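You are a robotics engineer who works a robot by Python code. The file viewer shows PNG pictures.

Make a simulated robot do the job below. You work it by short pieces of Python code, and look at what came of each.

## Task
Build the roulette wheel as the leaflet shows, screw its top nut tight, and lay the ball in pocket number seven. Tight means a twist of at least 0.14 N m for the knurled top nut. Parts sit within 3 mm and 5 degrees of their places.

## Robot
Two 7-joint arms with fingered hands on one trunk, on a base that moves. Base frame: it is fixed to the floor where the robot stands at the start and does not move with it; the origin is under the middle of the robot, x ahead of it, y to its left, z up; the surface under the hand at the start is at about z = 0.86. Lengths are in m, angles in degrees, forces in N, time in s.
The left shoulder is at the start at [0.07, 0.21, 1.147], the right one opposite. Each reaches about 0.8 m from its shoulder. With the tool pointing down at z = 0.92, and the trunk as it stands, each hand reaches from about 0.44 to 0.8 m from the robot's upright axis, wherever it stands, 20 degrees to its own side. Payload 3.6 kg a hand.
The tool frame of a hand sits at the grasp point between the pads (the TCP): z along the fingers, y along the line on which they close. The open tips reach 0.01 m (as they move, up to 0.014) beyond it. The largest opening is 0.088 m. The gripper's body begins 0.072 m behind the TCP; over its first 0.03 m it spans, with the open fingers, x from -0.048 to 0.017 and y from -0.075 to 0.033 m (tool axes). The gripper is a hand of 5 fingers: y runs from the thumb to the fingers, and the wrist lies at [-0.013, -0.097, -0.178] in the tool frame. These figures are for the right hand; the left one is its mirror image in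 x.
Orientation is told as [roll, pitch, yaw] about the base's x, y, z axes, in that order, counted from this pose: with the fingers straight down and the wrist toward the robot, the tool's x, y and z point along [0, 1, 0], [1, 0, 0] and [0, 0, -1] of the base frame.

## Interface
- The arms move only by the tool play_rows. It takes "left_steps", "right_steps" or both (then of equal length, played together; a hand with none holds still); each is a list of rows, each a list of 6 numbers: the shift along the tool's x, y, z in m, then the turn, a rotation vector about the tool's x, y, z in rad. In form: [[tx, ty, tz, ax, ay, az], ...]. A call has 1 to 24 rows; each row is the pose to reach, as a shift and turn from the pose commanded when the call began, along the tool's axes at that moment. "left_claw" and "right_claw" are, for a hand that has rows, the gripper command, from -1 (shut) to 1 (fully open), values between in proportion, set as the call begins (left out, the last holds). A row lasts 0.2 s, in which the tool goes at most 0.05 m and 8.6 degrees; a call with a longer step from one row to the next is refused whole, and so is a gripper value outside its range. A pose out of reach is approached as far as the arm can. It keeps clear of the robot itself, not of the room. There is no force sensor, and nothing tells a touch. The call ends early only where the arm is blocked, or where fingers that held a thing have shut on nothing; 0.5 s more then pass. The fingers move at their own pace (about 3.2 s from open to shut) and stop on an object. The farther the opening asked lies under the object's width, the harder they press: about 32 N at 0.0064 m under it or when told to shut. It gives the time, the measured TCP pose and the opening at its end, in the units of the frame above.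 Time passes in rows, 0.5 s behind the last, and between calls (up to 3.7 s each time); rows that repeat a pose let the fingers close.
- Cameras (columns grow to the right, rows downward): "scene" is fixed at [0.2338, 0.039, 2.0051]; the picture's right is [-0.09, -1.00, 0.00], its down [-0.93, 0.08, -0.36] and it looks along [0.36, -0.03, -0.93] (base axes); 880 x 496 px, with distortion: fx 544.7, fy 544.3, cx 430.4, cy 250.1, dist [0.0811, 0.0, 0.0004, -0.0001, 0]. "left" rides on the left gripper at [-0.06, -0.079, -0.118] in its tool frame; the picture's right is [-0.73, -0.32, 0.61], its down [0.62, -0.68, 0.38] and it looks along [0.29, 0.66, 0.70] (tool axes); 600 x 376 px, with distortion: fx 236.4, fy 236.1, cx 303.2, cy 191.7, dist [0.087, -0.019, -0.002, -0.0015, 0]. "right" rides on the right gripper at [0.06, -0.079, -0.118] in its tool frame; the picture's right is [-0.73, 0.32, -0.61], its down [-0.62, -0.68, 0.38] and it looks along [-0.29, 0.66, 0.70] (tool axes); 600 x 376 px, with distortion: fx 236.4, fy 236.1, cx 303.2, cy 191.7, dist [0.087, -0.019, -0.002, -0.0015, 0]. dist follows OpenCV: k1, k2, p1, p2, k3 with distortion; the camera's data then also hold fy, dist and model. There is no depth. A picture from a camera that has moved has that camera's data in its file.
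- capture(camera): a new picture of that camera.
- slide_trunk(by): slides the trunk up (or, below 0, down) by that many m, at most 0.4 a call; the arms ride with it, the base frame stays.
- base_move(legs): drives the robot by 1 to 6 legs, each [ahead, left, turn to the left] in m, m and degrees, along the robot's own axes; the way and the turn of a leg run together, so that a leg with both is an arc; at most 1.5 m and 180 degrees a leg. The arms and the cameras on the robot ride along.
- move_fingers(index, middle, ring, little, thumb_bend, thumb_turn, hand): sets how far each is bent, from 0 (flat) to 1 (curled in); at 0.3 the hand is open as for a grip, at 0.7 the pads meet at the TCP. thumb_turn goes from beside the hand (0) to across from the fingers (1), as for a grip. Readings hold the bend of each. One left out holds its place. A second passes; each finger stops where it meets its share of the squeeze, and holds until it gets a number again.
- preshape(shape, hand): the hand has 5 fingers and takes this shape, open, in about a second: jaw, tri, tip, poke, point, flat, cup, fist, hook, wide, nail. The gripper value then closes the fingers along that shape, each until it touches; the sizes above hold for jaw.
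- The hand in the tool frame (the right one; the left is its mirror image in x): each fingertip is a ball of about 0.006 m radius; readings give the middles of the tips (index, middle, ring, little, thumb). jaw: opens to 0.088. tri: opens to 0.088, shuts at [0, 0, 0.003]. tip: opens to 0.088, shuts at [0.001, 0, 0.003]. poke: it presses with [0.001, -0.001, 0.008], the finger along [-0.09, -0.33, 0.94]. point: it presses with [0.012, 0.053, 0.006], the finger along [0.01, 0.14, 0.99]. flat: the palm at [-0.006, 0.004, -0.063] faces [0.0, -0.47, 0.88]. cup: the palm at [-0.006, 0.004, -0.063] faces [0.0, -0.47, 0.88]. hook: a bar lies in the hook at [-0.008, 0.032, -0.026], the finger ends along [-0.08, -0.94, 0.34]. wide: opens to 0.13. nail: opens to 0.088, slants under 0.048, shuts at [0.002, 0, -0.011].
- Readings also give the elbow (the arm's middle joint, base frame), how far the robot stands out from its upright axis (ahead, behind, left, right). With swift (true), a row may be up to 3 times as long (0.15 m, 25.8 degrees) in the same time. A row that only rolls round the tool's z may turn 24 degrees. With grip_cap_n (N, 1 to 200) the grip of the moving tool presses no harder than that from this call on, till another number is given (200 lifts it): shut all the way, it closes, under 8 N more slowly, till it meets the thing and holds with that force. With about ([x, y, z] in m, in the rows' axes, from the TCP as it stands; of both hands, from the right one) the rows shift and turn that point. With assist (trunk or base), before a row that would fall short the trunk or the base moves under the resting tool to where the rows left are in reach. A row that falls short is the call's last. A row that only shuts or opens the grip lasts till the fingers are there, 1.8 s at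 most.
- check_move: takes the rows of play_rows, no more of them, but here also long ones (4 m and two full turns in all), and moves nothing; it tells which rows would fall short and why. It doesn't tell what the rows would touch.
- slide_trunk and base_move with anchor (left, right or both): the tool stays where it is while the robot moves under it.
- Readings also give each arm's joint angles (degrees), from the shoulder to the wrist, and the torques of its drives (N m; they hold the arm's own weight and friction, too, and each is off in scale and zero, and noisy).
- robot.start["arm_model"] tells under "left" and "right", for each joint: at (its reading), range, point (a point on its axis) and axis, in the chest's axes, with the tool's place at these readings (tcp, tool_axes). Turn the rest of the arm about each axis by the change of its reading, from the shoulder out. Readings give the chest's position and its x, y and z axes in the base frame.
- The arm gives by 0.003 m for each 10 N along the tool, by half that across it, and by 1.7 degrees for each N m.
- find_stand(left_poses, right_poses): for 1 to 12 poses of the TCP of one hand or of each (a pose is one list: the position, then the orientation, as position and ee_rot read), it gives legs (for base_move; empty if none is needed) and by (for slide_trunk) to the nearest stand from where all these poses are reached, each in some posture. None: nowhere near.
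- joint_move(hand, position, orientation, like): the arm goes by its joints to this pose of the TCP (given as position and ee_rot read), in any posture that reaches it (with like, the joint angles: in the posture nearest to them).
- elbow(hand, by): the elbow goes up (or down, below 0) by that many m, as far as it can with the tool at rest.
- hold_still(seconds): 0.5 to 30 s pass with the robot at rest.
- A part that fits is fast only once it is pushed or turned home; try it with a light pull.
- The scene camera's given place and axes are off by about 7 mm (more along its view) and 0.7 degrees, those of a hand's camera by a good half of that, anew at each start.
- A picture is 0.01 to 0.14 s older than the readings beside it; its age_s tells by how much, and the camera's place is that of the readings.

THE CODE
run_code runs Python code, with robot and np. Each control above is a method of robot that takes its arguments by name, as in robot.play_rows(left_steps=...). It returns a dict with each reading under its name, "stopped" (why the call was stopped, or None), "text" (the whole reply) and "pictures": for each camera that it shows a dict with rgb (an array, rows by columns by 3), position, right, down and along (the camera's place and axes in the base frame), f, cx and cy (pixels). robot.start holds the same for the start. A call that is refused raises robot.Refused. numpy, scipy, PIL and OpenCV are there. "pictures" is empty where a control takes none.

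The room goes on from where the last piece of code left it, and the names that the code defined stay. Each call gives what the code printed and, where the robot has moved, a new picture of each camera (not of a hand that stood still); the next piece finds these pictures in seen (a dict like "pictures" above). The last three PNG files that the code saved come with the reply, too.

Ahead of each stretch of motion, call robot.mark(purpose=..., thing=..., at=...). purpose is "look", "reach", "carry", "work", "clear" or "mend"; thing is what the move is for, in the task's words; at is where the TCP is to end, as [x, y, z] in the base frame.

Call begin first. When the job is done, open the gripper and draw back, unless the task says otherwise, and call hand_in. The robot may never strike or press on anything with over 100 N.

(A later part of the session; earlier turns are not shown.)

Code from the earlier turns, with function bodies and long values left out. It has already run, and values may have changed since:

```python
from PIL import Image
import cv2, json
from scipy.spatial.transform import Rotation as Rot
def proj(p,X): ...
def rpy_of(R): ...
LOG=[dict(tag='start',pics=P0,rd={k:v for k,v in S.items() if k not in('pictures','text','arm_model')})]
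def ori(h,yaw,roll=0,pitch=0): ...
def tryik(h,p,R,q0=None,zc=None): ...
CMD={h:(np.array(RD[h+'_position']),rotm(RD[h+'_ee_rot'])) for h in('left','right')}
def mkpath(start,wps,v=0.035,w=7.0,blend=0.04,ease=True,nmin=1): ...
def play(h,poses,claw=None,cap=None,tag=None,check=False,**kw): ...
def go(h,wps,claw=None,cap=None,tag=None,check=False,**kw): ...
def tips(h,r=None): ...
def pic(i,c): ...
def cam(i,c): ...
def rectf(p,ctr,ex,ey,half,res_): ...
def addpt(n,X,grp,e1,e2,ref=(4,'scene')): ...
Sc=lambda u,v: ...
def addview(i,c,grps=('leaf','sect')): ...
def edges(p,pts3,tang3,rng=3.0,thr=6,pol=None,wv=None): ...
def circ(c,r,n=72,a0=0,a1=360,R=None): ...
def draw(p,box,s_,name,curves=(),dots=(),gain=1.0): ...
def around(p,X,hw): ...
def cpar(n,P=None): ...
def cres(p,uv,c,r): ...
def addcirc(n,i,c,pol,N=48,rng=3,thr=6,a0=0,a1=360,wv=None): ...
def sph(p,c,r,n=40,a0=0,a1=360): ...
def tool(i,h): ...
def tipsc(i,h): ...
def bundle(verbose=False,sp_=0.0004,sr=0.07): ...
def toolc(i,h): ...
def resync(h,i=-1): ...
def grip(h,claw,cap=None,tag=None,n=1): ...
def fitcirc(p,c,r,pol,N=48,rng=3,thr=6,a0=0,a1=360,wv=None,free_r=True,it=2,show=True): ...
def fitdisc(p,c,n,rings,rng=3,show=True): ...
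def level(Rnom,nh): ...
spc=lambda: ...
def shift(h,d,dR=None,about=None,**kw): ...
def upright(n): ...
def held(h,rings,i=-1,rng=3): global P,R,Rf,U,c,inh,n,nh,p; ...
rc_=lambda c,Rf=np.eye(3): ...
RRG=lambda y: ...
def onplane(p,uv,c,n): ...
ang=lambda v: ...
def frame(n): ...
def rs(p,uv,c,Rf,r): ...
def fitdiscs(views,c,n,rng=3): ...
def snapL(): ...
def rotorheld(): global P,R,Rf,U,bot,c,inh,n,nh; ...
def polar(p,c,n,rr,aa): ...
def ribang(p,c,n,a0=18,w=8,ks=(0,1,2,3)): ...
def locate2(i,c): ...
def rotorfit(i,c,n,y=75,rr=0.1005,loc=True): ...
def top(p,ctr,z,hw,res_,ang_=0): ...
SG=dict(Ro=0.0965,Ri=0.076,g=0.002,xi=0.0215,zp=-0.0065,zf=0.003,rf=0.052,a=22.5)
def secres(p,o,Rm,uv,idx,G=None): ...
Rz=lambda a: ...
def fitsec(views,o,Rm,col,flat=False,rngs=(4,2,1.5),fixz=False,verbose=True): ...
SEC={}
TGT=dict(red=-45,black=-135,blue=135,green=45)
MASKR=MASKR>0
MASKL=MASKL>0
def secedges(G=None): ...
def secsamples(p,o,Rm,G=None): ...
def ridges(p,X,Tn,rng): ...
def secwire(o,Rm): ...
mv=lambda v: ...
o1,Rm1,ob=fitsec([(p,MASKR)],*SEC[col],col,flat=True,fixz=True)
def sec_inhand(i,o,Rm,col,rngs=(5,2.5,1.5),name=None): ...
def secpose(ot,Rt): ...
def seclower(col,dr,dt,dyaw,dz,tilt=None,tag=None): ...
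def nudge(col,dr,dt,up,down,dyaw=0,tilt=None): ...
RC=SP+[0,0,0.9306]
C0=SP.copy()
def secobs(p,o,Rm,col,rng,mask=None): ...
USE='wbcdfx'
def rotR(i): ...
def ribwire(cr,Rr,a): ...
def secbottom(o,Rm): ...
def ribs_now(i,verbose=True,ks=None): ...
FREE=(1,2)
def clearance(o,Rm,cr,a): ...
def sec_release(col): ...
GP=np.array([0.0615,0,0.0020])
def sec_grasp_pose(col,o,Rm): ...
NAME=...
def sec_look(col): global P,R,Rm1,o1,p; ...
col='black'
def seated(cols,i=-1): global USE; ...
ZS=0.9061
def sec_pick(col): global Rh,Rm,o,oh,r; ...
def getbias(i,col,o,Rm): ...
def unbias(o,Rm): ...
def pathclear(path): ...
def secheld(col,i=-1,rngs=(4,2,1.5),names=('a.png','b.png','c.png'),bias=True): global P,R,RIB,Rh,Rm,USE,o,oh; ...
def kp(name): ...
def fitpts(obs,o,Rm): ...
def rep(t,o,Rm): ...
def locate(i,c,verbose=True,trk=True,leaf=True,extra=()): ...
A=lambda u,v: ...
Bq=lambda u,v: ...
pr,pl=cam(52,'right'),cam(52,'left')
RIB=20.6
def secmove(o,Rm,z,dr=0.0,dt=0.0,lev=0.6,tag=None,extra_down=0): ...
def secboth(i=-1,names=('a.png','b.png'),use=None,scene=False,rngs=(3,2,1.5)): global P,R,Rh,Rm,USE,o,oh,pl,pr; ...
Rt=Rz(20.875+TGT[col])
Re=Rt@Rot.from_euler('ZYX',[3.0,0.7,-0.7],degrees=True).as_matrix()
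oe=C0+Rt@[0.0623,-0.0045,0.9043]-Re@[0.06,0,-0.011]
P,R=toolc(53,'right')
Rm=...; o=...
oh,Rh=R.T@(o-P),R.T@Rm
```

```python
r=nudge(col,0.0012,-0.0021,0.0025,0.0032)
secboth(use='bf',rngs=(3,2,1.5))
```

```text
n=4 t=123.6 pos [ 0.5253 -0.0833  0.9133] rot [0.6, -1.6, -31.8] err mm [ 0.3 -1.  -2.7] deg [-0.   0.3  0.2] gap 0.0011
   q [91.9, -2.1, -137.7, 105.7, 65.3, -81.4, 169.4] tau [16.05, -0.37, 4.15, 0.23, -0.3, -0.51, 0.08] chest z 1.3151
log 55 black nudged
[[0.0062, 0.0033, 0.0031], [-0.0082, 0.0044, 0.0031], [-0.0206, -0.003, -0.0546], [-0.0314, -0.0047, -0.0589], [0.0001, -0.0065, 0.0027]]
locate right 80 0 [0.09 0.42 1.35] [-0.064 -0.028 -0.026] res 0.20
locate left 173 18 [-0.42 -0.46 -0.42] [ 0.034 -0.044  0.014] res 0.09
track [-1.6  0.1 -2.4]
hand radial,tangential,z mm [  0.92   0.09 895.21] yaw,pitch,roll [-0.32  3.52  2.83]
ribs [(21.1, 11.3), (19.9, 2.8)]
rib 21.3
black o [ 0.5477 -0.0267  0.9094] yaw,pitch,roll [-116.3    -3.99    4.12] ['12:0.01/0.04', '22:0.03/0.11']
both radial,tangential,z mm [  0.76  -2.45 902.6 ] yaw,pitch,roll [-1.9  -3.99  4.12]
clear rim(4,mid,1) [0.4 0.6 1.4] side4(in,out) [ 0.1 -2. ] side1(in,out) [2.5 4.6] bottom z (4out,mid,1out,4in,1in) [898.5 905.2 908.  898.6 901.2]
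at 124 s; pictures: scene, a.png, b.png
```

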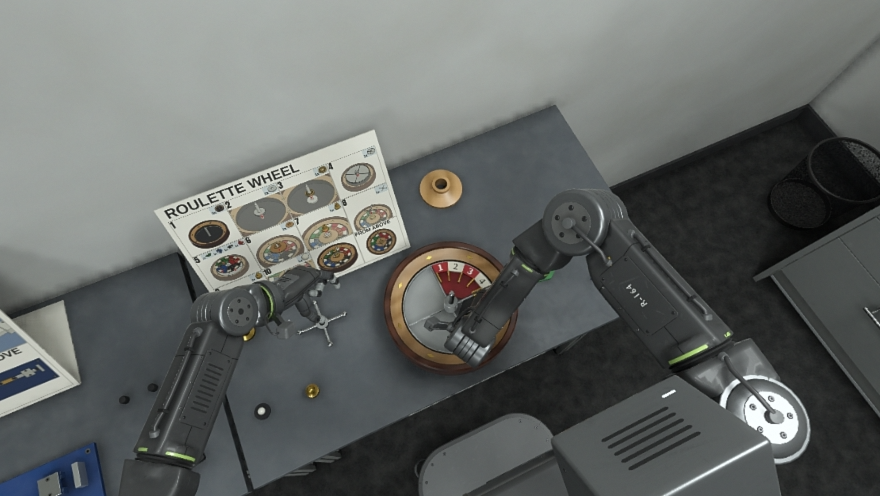

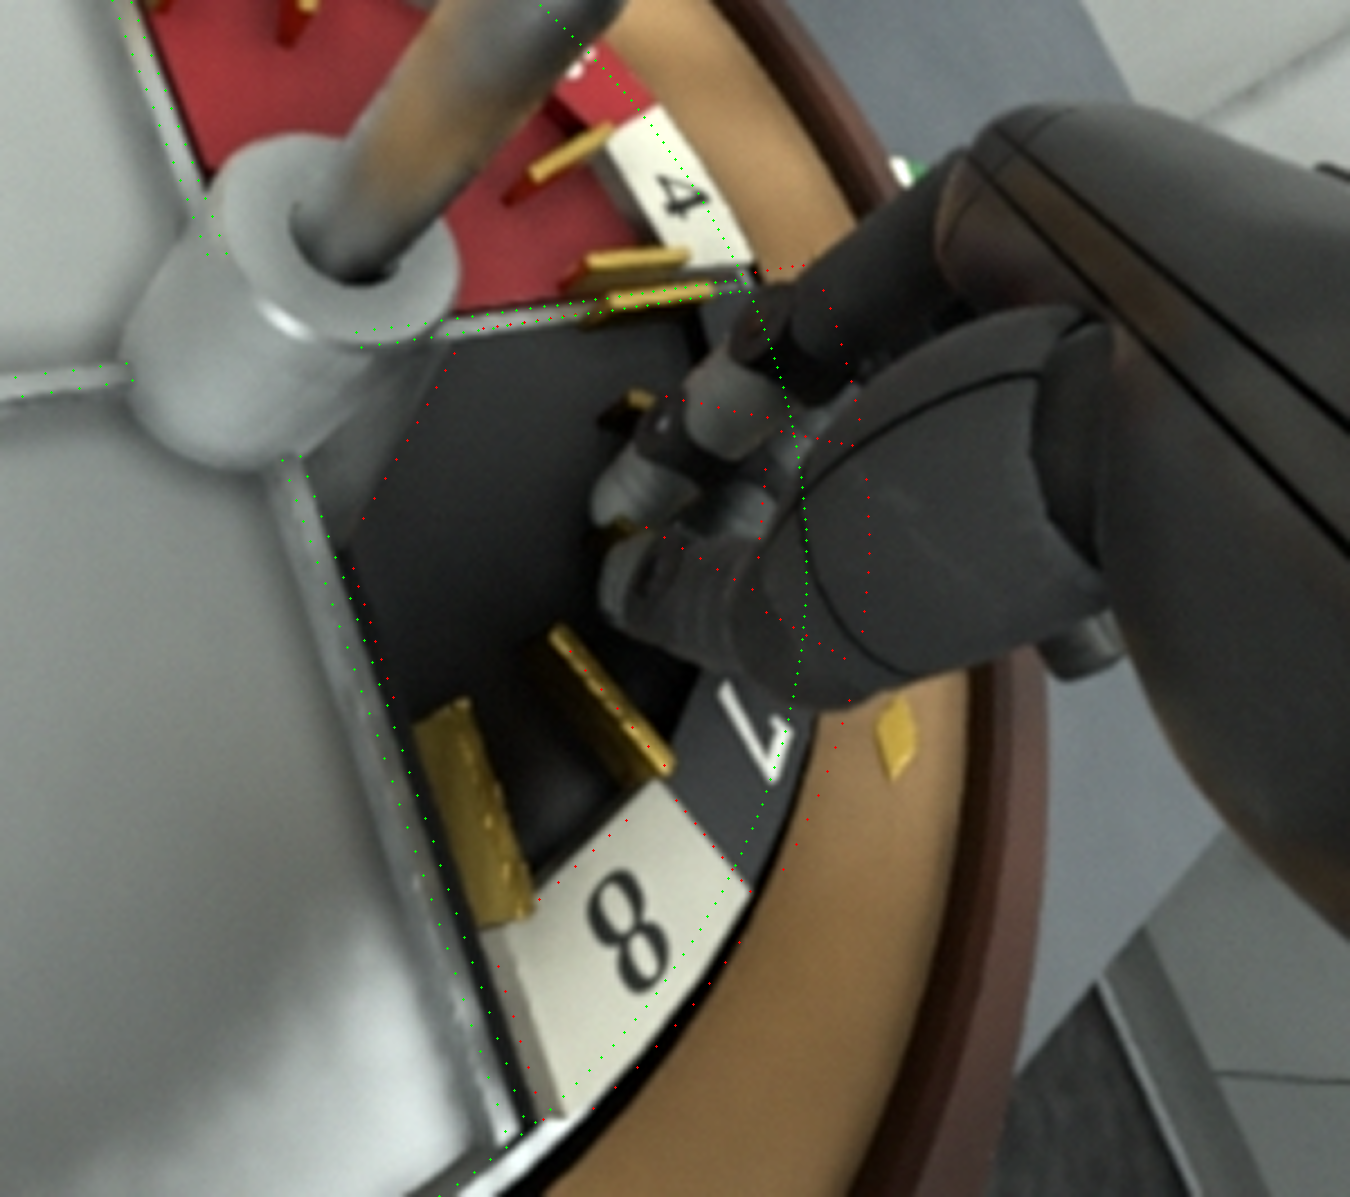

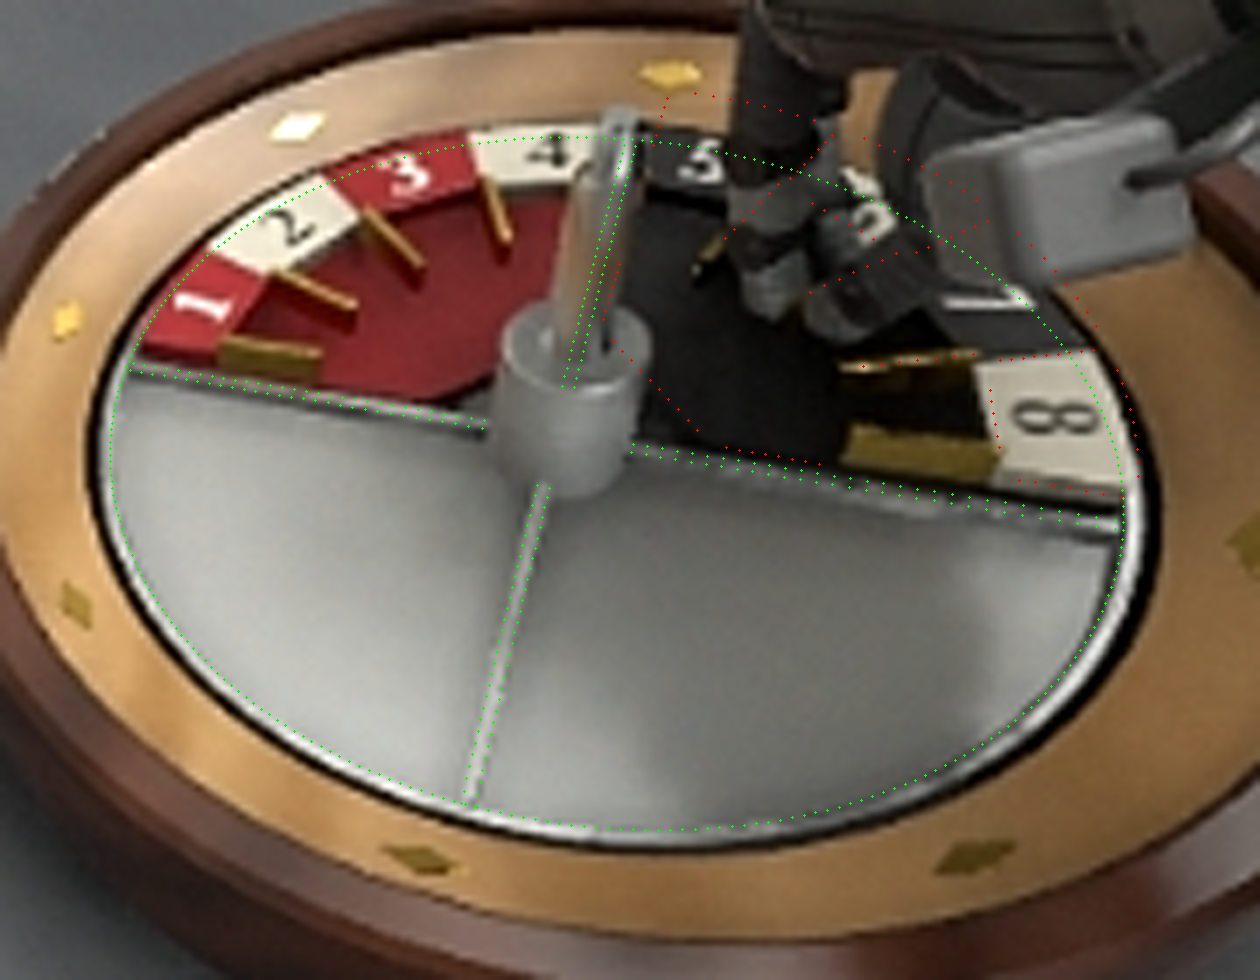

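```python
import inspect
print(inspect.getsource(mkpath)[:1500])
print(LOG[-1]['rd'])
Image.fromarray(cv2.resize(pic(-1,'scene')['rgb'],None,fx=1.7,fy=1.7,interpolation=cv2.INTER_CUBIC)).save('a.png')
Image.fromarray(cv2.resize(pic(-1,'left')['rgb'],None,fx=2,fy=2,interpolation=cv2.INTER_CUBIC)).save('b.png')
Image.fromarray(cv2.resize(pic(-1,'right')['rgb'],None,fx=2,fy=2,interpolation=cv2.INTER_CUBIC)).save('c.png')
```

```text
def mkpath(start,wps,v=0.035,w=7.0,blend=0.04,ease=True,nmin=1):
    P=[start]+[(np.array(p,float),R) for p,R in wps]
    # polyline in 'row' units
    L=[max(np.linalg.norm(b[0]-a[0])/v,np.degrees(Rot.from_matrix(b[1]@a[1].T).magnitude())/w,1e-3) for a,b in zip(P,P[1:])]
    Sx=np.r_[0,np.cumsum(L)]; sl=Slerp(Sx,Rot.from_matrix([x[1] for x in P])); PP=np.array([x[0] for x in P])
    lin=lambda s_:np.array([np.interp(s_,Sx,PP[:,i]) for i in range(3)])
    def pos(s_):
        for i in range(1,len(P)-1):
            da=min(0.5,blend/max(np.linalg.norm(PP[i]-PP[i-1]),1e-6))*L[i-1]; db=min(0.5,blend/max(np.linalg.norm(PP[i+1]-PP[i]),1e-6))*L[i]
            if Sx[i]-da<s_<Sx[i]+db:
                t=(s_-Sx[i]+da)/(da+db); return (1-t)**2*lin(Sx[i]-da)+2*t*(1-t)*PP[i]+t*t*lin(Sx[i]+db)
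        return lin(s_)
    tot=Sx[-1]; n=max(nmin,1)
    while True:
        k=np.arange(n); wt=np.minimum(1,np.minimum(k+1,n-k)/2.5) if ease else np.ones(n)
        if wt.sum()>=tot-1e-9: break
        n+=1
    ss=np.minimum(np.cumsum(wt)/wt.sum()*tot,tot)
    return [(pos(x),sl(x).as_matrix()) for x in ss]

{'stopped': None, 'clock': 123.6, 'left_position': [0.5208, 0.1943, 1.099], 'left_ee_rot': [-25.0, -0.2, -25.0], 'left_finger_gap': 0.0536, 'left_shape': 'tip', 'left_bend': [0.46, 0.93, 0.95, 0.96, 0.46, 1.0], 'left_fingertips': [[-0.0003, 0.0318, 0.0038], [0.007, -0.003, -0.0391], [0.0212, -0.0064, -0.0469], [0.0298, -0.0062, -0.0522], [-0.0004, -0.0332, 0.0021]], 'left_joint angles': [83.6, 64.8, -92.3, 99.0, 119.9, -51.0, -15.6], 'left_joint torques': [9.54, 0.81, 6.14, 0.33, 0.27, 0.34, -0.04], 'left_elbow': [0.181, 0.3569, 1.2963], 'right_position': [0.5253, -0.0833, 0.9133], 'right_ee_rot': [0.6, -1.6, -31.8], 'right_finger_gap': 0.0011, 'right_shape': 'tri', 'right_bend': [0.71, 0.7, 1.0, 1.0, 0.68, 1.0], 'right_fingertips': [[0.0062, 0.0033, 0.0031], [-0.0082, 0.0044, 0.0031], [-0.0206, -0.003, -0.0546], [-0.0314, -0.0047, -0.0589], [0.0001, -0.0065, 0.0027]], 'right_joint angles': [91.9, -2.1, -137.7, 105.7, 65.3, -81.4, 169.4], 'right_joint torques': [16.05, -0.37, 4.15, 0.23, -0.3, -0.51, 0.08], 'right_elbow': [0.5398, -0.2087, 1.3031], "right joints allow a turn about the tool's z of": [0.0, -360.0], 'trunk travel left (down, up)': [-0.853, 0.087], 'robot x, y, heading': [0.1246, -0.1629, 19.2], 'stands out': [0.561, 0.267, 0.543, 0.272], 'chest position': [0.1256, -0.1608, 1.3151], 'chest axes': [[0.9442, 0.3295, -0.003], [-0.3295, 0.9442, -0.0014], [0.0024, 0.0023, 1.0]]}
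at 124 s; pictures: a.png, b.png, c.png
```

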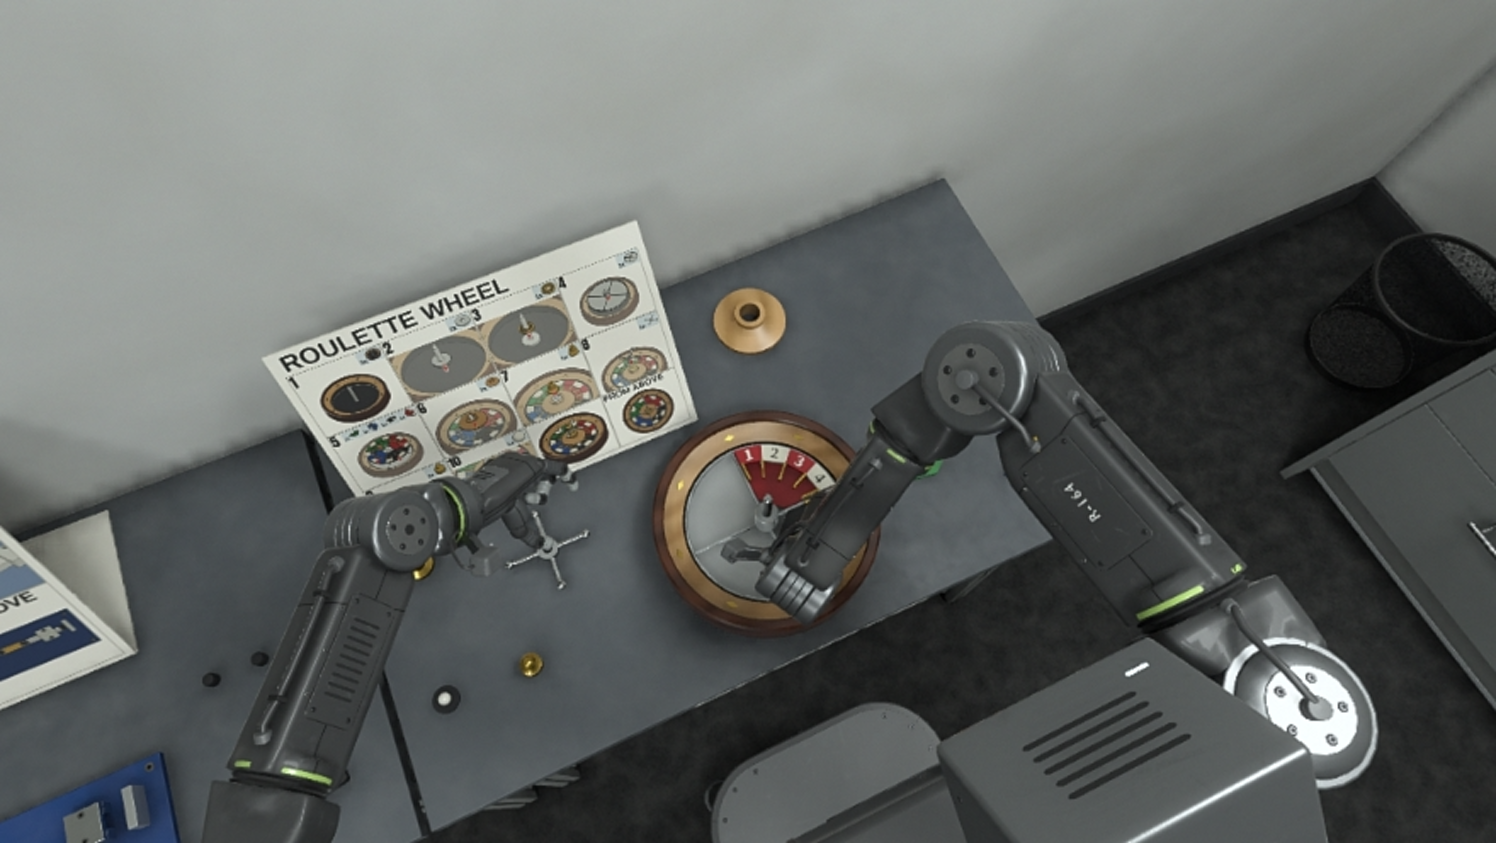

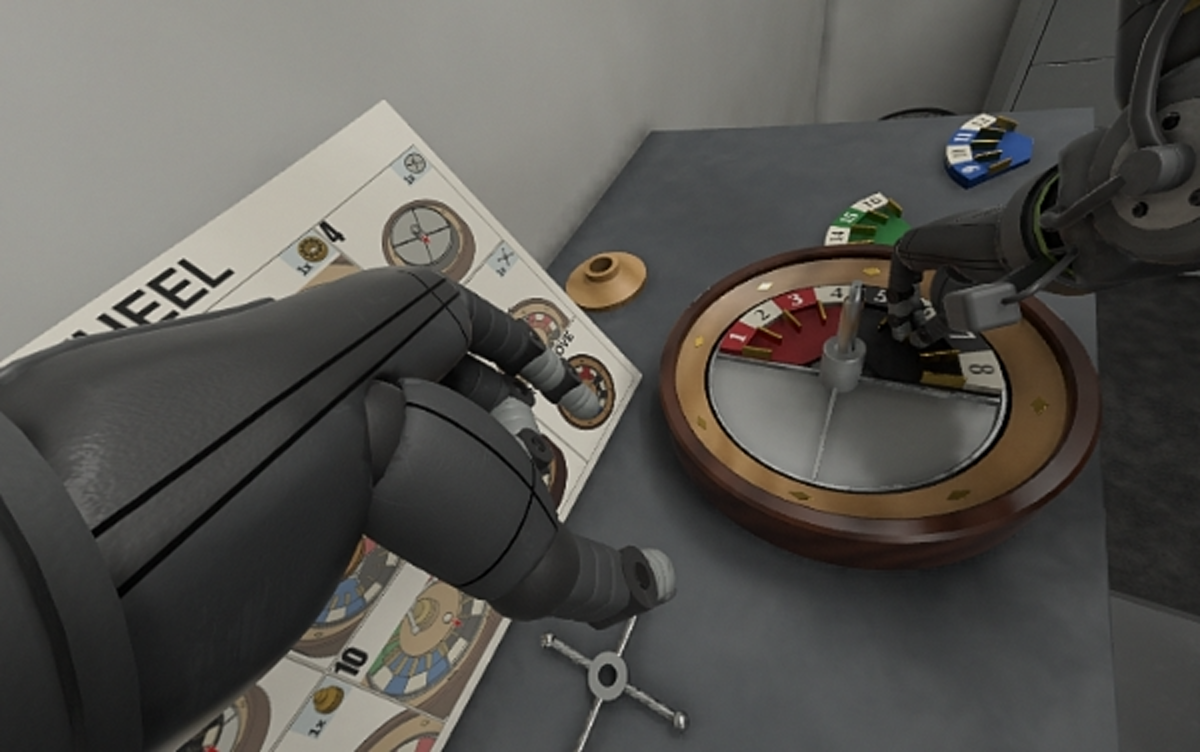

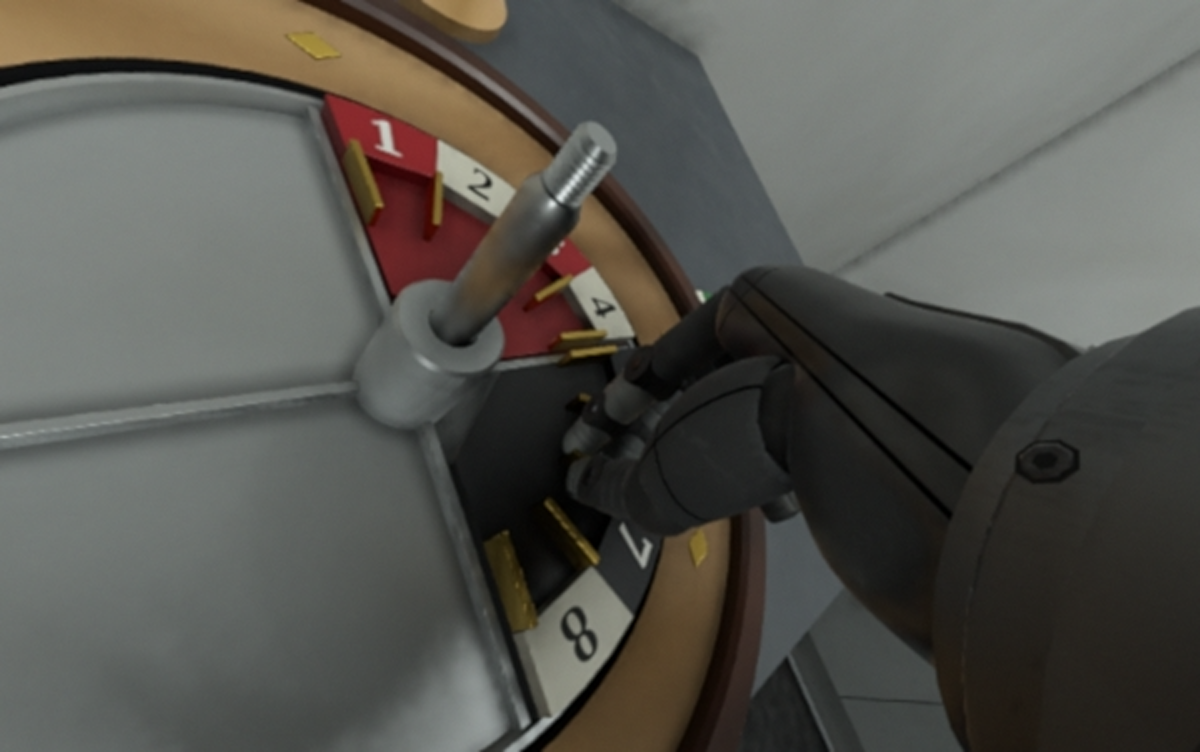

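```python
col='blue'
locate(-1,'left')
U0=USE; USE='wbcf'
ob_,Rb_,_=fitsec([(cam(-1,'left'),None)],*SEC['blue'],'blue',flat=True,fixz=True,rngs=(3,2,1.5)); USE=U0
G,Rg=sec_grasp_pose('blue',*SEC['blue']); print(G,rpy_of(Rg))
q0=np.array(LOG[-1]['rd']['right_joint angles'])
for dz in (0,0.018,0.05,0.08): print(dz,tryik('right',G+[0,0,dz],Rg,q0,1.315))
p0,R1=CMD['right']
wps=[(p0+[0,0,0.04],R1),((0.55,-0.22,0.955),ori('right',-45)),(G+[0,0,0.05],ori('right',-68)),(G+[0,0,0.018],Rg)]
path=mkpath(CMD['right'],wps,blend=0.03); print(len(path))
q=q0
for pp,RR in path:
    qq,e=tryik('right',pp,RR,q,1.315); q=np.array(qq,float); print(np.round(pp,3),np.round(rpy_of(RR)),qq,e)
play('right',path,check=True)
print(robot.start['arm_model']['right'])
# alternatives
for yaw in (109,):
    G2=SEC['blue'][0]+SEC['blue'][1]@GP
    print('alt pick',tryik('right',G2,ori('right',yaw),None,1.315))
Pl=C0+Rz(RIB+135)@[0.0615,0,0.912]
for yaw in (65.6,245.6): print('place',yaw,tryik('right',Pl,ori('right',yaw),None,1.315))
```

```text
locate left 173 18 [-0.42 -0.46 -0.42] [ 0.034 -0.044  0.014] res 0.09
blue o [ 0.5477 -0.431   0.8708] yaw,pitch,roll [19.54  0.   -0.  ] ['76:0.09/0.11']
[ 0.6058 -0.4103  0.8763] [  0.       0.     -70.8252]
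0 ([79, 59, -130, 108, 47, -80, 160], 0.0001)
0.018 ([85, 59, -134, 111, 49, -81, 160], 0.0001)
0.05 ([96, 59, -142, 115, 53, -81, 160], 0.0001)
0.08 ([104, 60, -147, 118, 56, -81, 159], 0.0061)
14
[ 0.525 -0.082  0.929] [  1.  -2. -32.] [95, -3, -138, 107, 68, -81, 169] 0.0001
[ 0.526 -0.087  0.949] [  1.  -2. -32.] [99, -2, -137, 110, 70, -80, 170] 0.0001
[ 0.531 -0.115  0.956] [  1.  -1. -35.] [100, 2, -138, 114, 70, -80, 172] 0.0001
[ 0.537 -0.148  0.956] [  0.  -1. -38.] [100, 9, -139, 118, 67, -81, 172] 0.0023
[ 0.543 -0.18   0.955] [  0.  -1. -41.] [100, 15, -140, 121, 65, -81, 172] 0.0046
[ 0.549 -0.213  0.954] [  0.  -0. -44.] [101, 21, -142, 123, 63, -81, 172] 0.0044
[ 0.557 -0.245  0.951] [  0.   0. -48.] [101, 27, -144, 124, 60, -81, 172] 0.0033
[ 0.567 -0.276  0.946] [  0.   0. -52.] [100, 33, -146, 124, 58, -81, 172] 0.0002
[ 0.576 -0.308  0.942] [  0.   0. -56.] [100, 39, -147, 124, 56, -81, 170] 0.0001
[ 0.585 -0.34   0.937] [  0.   0. -59.] [99, 46, -147, 122, 54, -81, 167] 0.0001
[ 0.594 -0.371  0.932] [  0.   0. -63.] [98, 53, -146, 120, 52, -81, 164] 0.0001
[ 0.604 -0.403  0.924] [  0.   0. -67.] [95, 59, -142, 117, 50, -81, 159] 0.0001
[ 0.606 -0.41   0.908] [  0.   0. -70.] [89, 60, -137, 113, 49, -81, 159] 0.0001
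[ 0.606 -0.41   0.894] [  0.   0. -71.] [85, 59, -134, 111, 49, -81, 160] 0.0001
CHECK every row is in reach
right fingertips at the last pose, as now bent (base frame): [[0.612, -0.412, 0.888], [0.6, -0.419, 0.888], [0.585, -0.415, 0.946], [0.575, -0.417, 0.95], [0.603, -0.405, 0.889]]
{'at': [118.63, 59.46, -94.15, 111.42, -98.26, 80.94, -127.25], 'range': [[-66.0, 170.0], [-23.0, 147.0], [-147.0, 147.0], [2.0, 144.0], [-164.0, 164.0], [-81.0, 81.0], [-172.0, 172.0]], 'point': [[0.0669, -0.1421, 0.0004], [0.0669, -0.21, 0.0004], [0.1079, -0.2893, 0.0229], [0.2264, -0.4595, 0.0857], [0.3001, -0.4041, 0.1181], [0.4131, -0.2484, 0.1649], [0.4464, -0.2484, 0.1211]], 'axis': [[0.0, -1.0, 0.0002], [0.4815, -0.0002, -0.8765], [0.4454, -0.8612, 0.2449], [-0.4256, 0.0369, 0.9041], [0.5706, 0.7864, 0.2365], [-0.6338, 0.6049, -0.4821], [0.6055, 0.0002, -0.7958]], 'slides': [False, False, False, False, False, False, False], 'tcp': [0.5108, -0.2358, -0.0125], 'tool_axes': [[-0.0005, 1.0, -0.0002], [1.0, 0.0005, 0.0046], [0.0046, -0.0002, -1.0]]}
alt pick ([47, 73, -86, 80, 130, -55, -110], 0.0)
place 65.6 ([44, 28, -83, 110, 25, -59, 40], 0.0)
place 245.6 ([55, -23, -147, 2, 128, -81, 164], 0.159)
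at 124 s; pictures: scene
```

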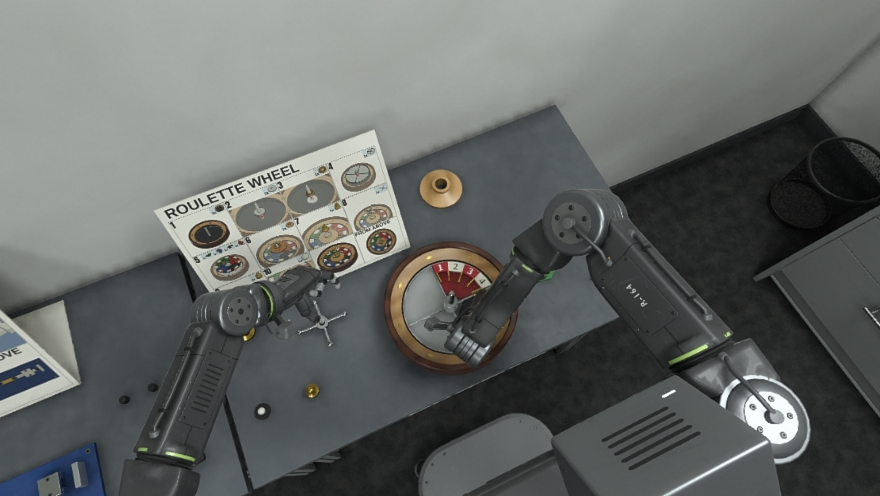

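```python
col='black'; r=sec_release('black')
col='blue'
G,Rg=sec_grasp_pose('blue',*SEC['blue'])
p0,R1=CMD['right']
robot.mark(purpose='reach',thing=NAME['blue'],at=G.tolist())
wps=[(p0+[0,0,0.036],R1),((0.555,-0.23,0.952),ori('right',-40)),(G+[0,0,0.045],ori('right',-68)),(G+[0,0,0.018],Rg)]
path=[(p0+[0,0,0.005],R1)]+mkpath((p0+[0,0,0.005],R1),wps,blend=0.02)
r=play('right',path,tag='over blue'); snapL()
out=seated(['red','black'])
sec_look('blue')
```

```text
n=3 t=125.2 pos [ 0.5242 -0.0824  0.9141] rot [0.6, -1.6, -31.8] err mm [-0.8 -0.1 -2.4] deg [-0.   0.3  0.2] gap 0.0126
   q [92.0, -2.1, -137.6, 105.7, 65.4, -81.5, 169.4] tau [16.34, -0.18, 4.17, 0.4, -0.13, -0.46, 0.05] chest z 1.3151
log 56 black released
[[0.0075, 0.0109, 0.0033], [-0.0085, 0.0109, 0.0028], [-0.0211, -0.0053, -0.0497], [-0.0313, -0.0073, -0.0539], [-0.0008, -0.0122, 0.0023]]
n=14 t=129.2 pos [ 0.6059 -0.4106  0.8913] rot [0.0, -0.1, -70.4] err mm [ 0.1 -0.3 -3. ] deg [-0.1 -0.   0.4] gap 0.0126
   q [87.2, 57.7, -138.4, 110.6, 49.2, -78.8, 161.9] tau [11.92, -0.11, 4.31, 0.94, -0.12, -0.46, 0.08] chest z 1.3164
log 57 over blue
ribs [(20.6, 5.9), (24.3, 19.3)]
red o [ 0.5492 -0.0281  0.906 ] yaw,pitch,roll [-24.16   0.23   0.29] ['78:-0.02/0.10', '78:0.02/0.16']
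black o [ 0.5464 -0.027   0.9107] yaw,pitch,roll [-113.68    3.14    1.27] ['70:0.02/0.17', '86:-0.01/0.09']
rib 22.325000000000003
blue o [ 0.5464 -0.4297  0.8717] yaw,pitch,roll [18.95  0.   -0.  ] ['84:0.06/0.15']
blue o [ 0.5464 -0.4297  0.8717] yaw,pitch,roll [18.96  0.07 -0.23] ['84:0.08/0.13']
expected [ 0.5476 -0.43    0.8708] 19.174790794893838
at 129 s; pictures: scene, right, b.png, a.png
```

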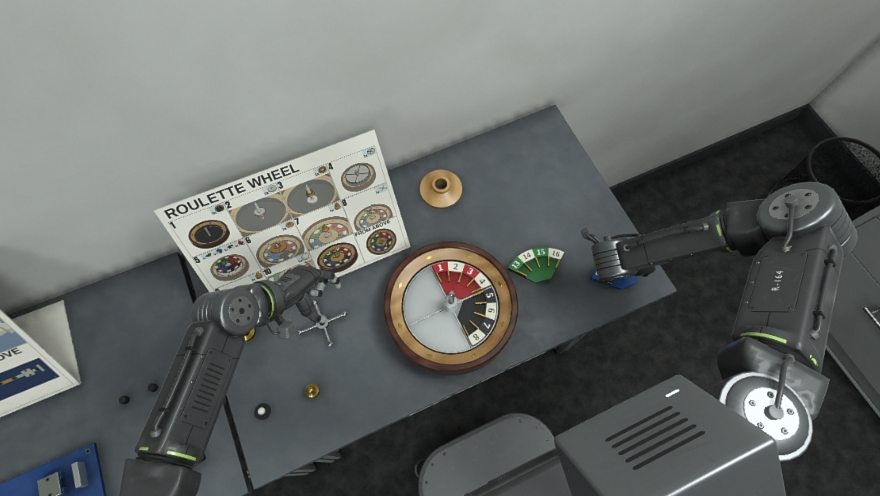

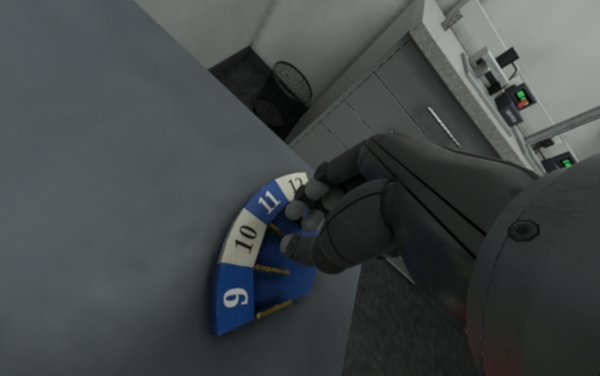

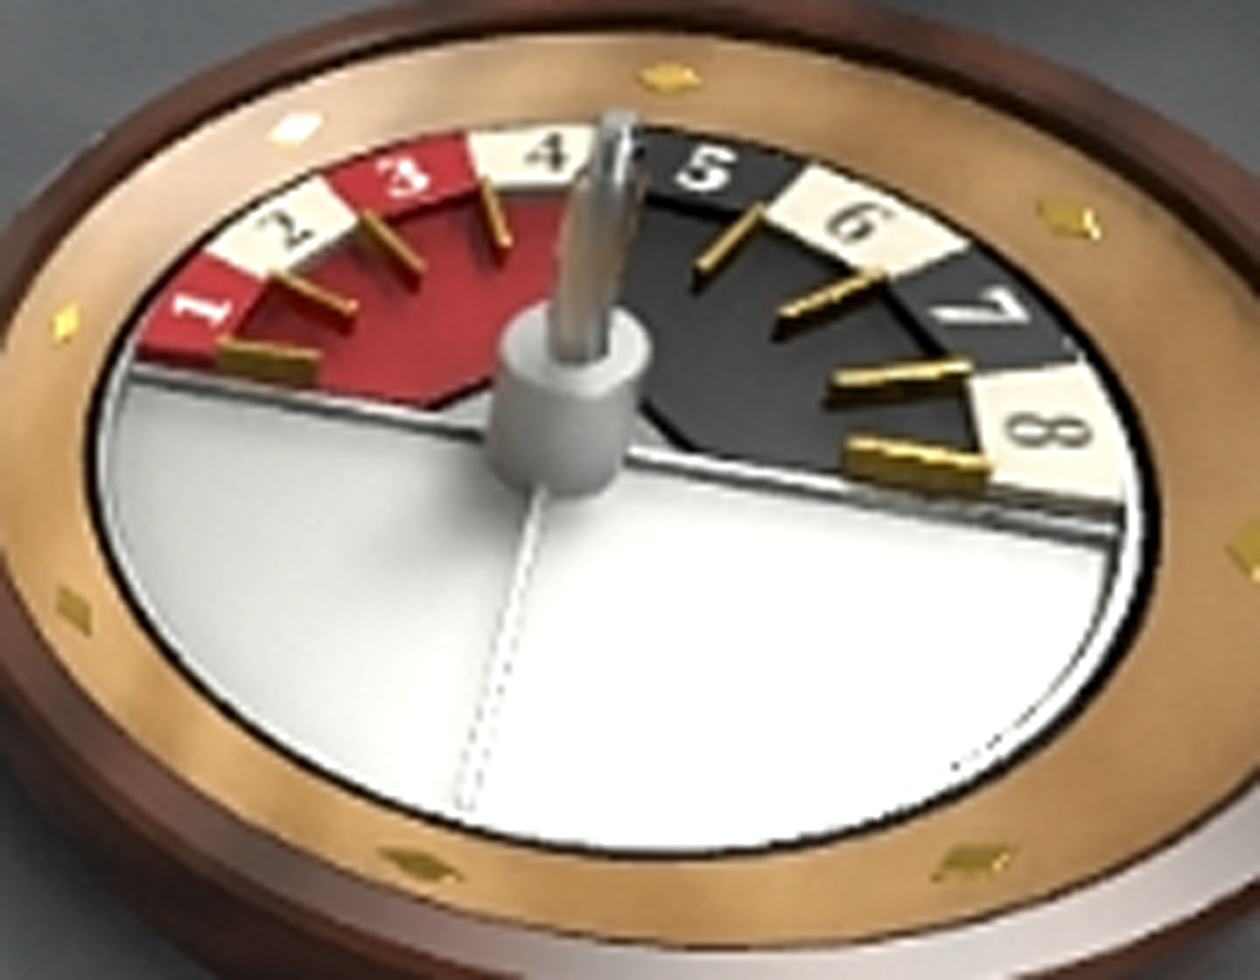

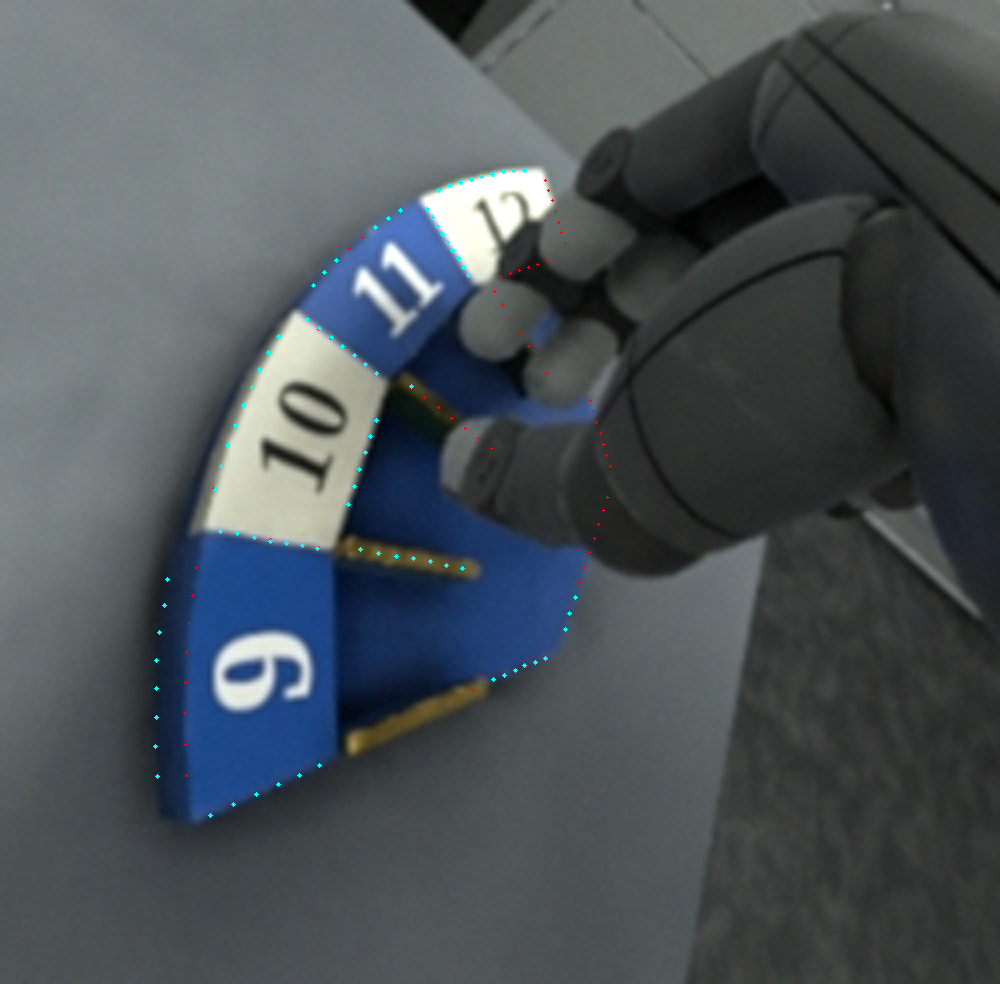

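```python
print(SG)
pl=cam(57,'left'); ps=cam(57,'scene')
W=[secwire(C0+[0,0,0.9061],Rz(RIB+TGT[k])) for k in ('red','black')]
KP=[np.array([C0+[0,0,0.9061]+Rz(RIB+TGT[k])@kp(n) for n in ['c0','c4']+['fi%d'%j for j in range(5)]+['fo%d'%j for j in range(5)]]) for k in ('red','black')]
im=draw(pl,(350,135,510,215),9,'a.png',W,[proj(pl,np.concatenate(KP))],gain=1.3)
draw(ps,(405,260,505,350),11,'b.png',[],[proj(ps,np.concatenate(KP))],gain=1.2)
pr=cam(56,'right'); locate(56,'right'); pr=cam(56,'right')
draw(pr,(150,30,360,376),4,'c.png',W,[proj(pr,np.concatenate(KP))],gain=1.6)
```

```text
{'Ro': np.float64(0.09624964525319521), 'Ri': np.float64(0.07619226418935122), 'g': np.float64(0.0018467523589678798), 'xi': np.float64(0.02125818928092416), 'zp': np.float64(-0.006517046969076486), 'zf': np.float64(0.003480796447510177), 'rf': 0.0515, 'a': 22.5, 'zb': -0.0108}
locate right 79 0 [-0.58  0.88  0.9 ] [-0.087 -0.072 -0.027] res 0.21
at 129 s; pictures: a.png, b.png, c.png
```

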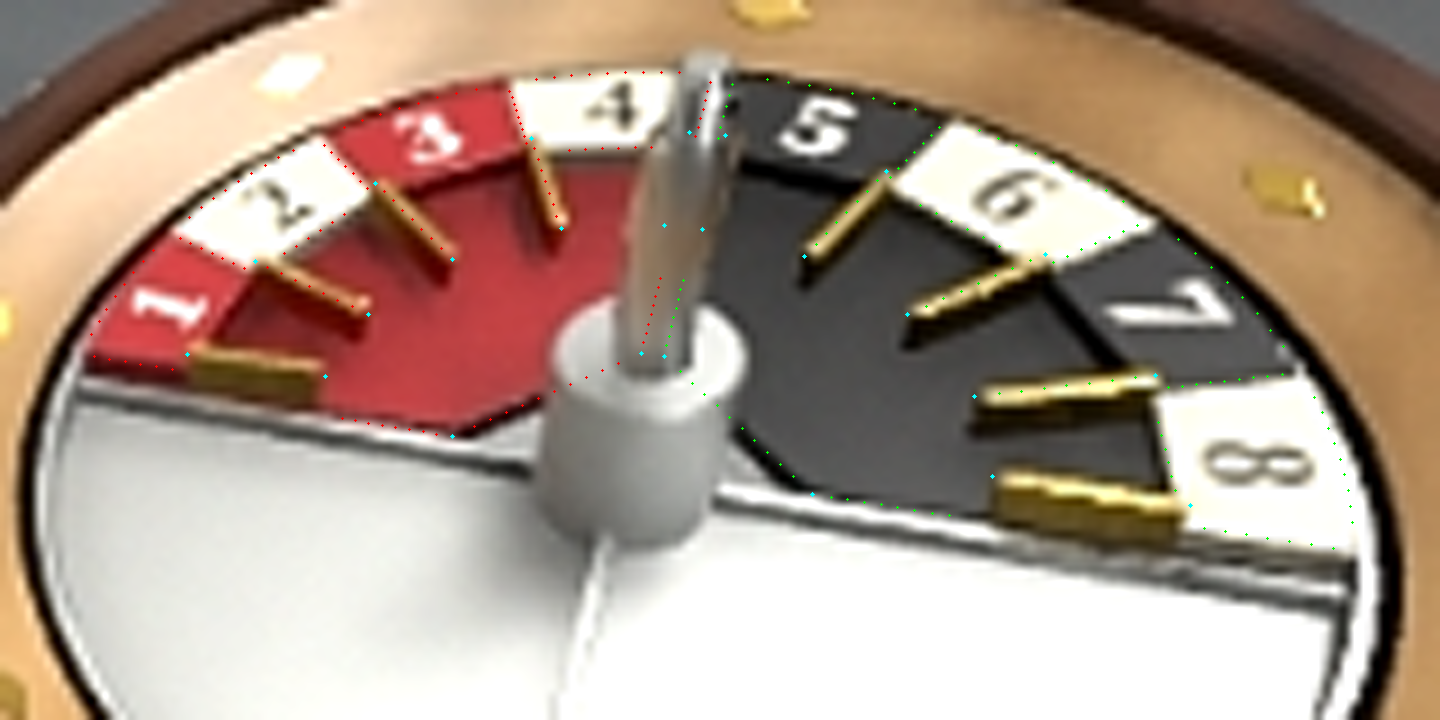

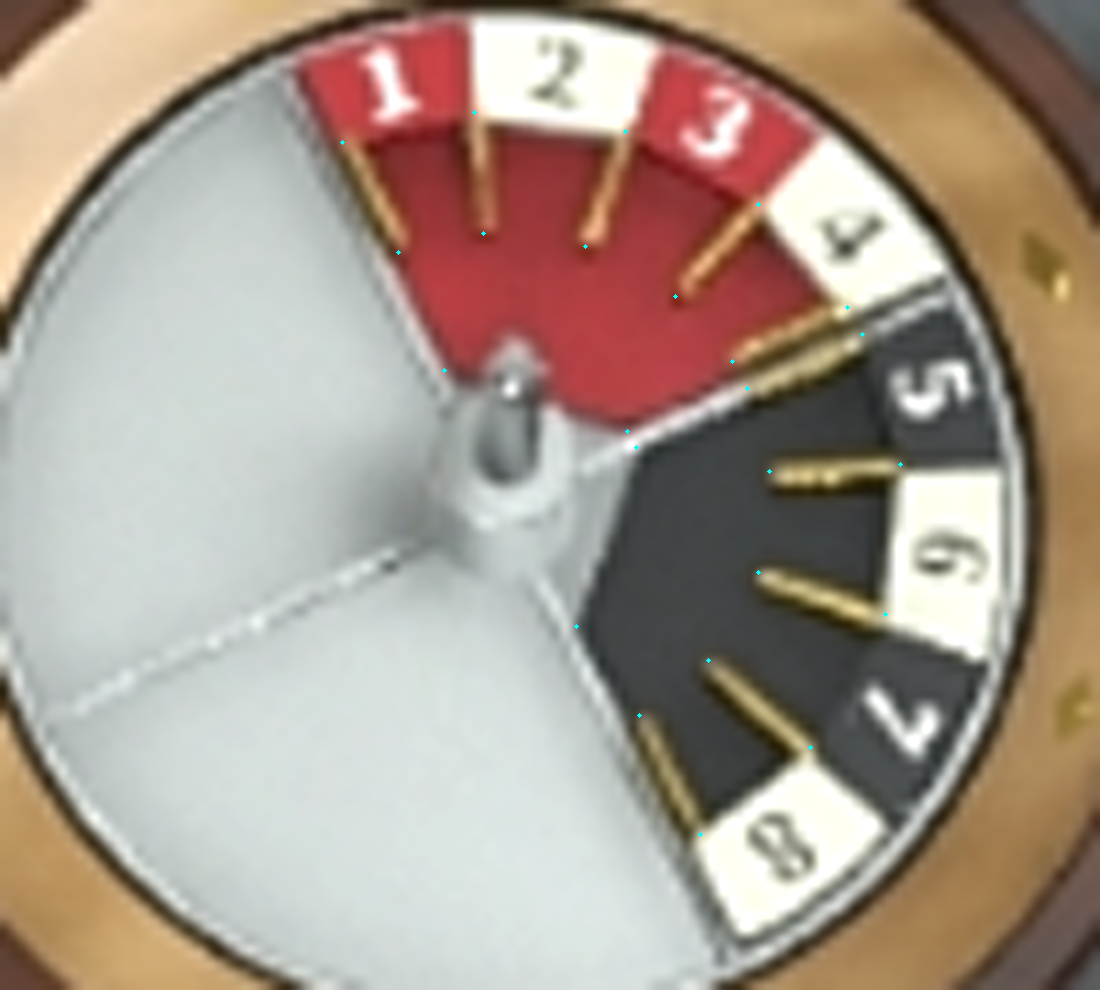

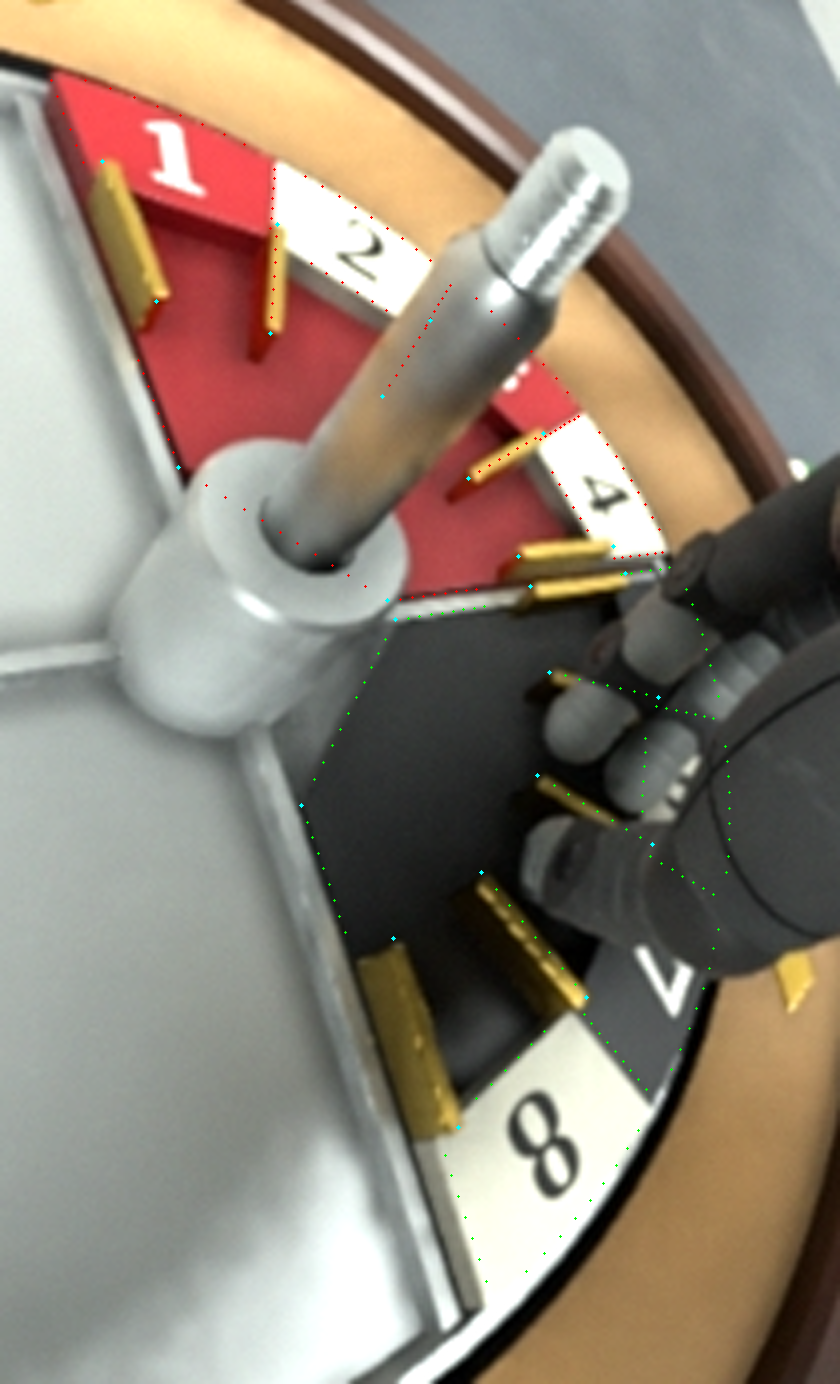

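```python
FREE=(1,); RIB=20.8
BI=getbias(57,'blue',o1,Rm1); print(BI)
sec_pick('blue')
```

```text
blue o [ 0.5464 -0.4297  0.8717] yaw,pitch,roll [18.95 -0.   -0.  ] ['84:0.06/0.15']
blue o [ 0.5464 -0.4298  0.8717] yaw,pitch,roll [18.97  0.06 -0.23] ['84:0.09/0.14']
(array([ 0.    ,  0.0001, -0.    ]), array([[ 1.    ,  0.0003, -0.001 ],
       [-0.0003,  1.    , -0.004 ],
       [ 0.001 ,  0.004 ,  1.    ]]))
n=4 t=130.3 pos [ 0.6037 -0.4105  0.879 ] rot [-0.1, 0.0, -71.0] err mm [-1.  -0.3  1.8] deg [-0.   0.1  0.1] gap 0.0124
   q [84.8, 56.3, -137.8, 108.3, 48.9, -77.6, 162.9] tau [10.21, 0.31, 3.13, 0.54, 0.04, -0.11, 0.06] chest z 1.3163
n=1 t=131.9 pos [ 0.6049 -0.4108  0.8761] rot [-0.2, 0.1, -71.0] err mm [ 0.2 -0.6 -1.1] deg [0.  0.2 0.1] gap 0.0015
   q [84.6, 56.2, -137.8, 108.2, 48.9, -77.5, 162.9] tau [12.66, 0.75, 3.87, 1.15, -0.18, -0.39, 0.08] chest z 1.3181
log 58 blue gripped
[[0.0074, 0.0054, 0.003], [-0.0084, 0.0041, 0.0031], [-0.0196, -0.0067, -0.0524], [-0.0301, -0.0073, -0.0565], [0.0006, -0.0072, 0.0019]]
blue o [ 0.5457 -0.432   0.8756] yaw,pitch,roll [18.6   5.92 -1.05] ['54:0.11/0.42']
   tips in sector frame [[70.4, -2.5, 5.7], [54.7, -1.3, 4.0], [63.5, 10.0, 6.4]]
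n=5 t=133.3 pos [ 0.6054 -0.4104  0.8921] rot [-0.1, 0.1, -70.8] err mm [ 0.7 -0.2 -1.1] deg [0.1 0.1 0.3] gap 0.0012
   q [87.0, 58.2, -137.3, 110.7, 49.5, -79.5, 161.5] tau [13.24, 0.7, 4.29, 1.28, -0.21, -0.51, 0.05] chest z 1.3181
log 59 blue lifted
[[0.0074, 0.0054, 0.003], [-0.0073, 0.0038, 0.0036], [-0.021, -0.0047, -0.0555], [-0.0311, -0.0051, -0.0586], [-0.0001, -0.0062, 0.002]]
blue o [ 0.5459 -0.4273  0.8882] yaw,pitch,roll [17.14 -0.88  3.64] ['73:0.07/0.17']
   tips in sector frame [[68.8, -5.4, 3.7], [54.1, -4.3, 3.2], [61.0, 6.0, 4.1]]
at 133 s; pictures: scene, right, a.png, b.png
```

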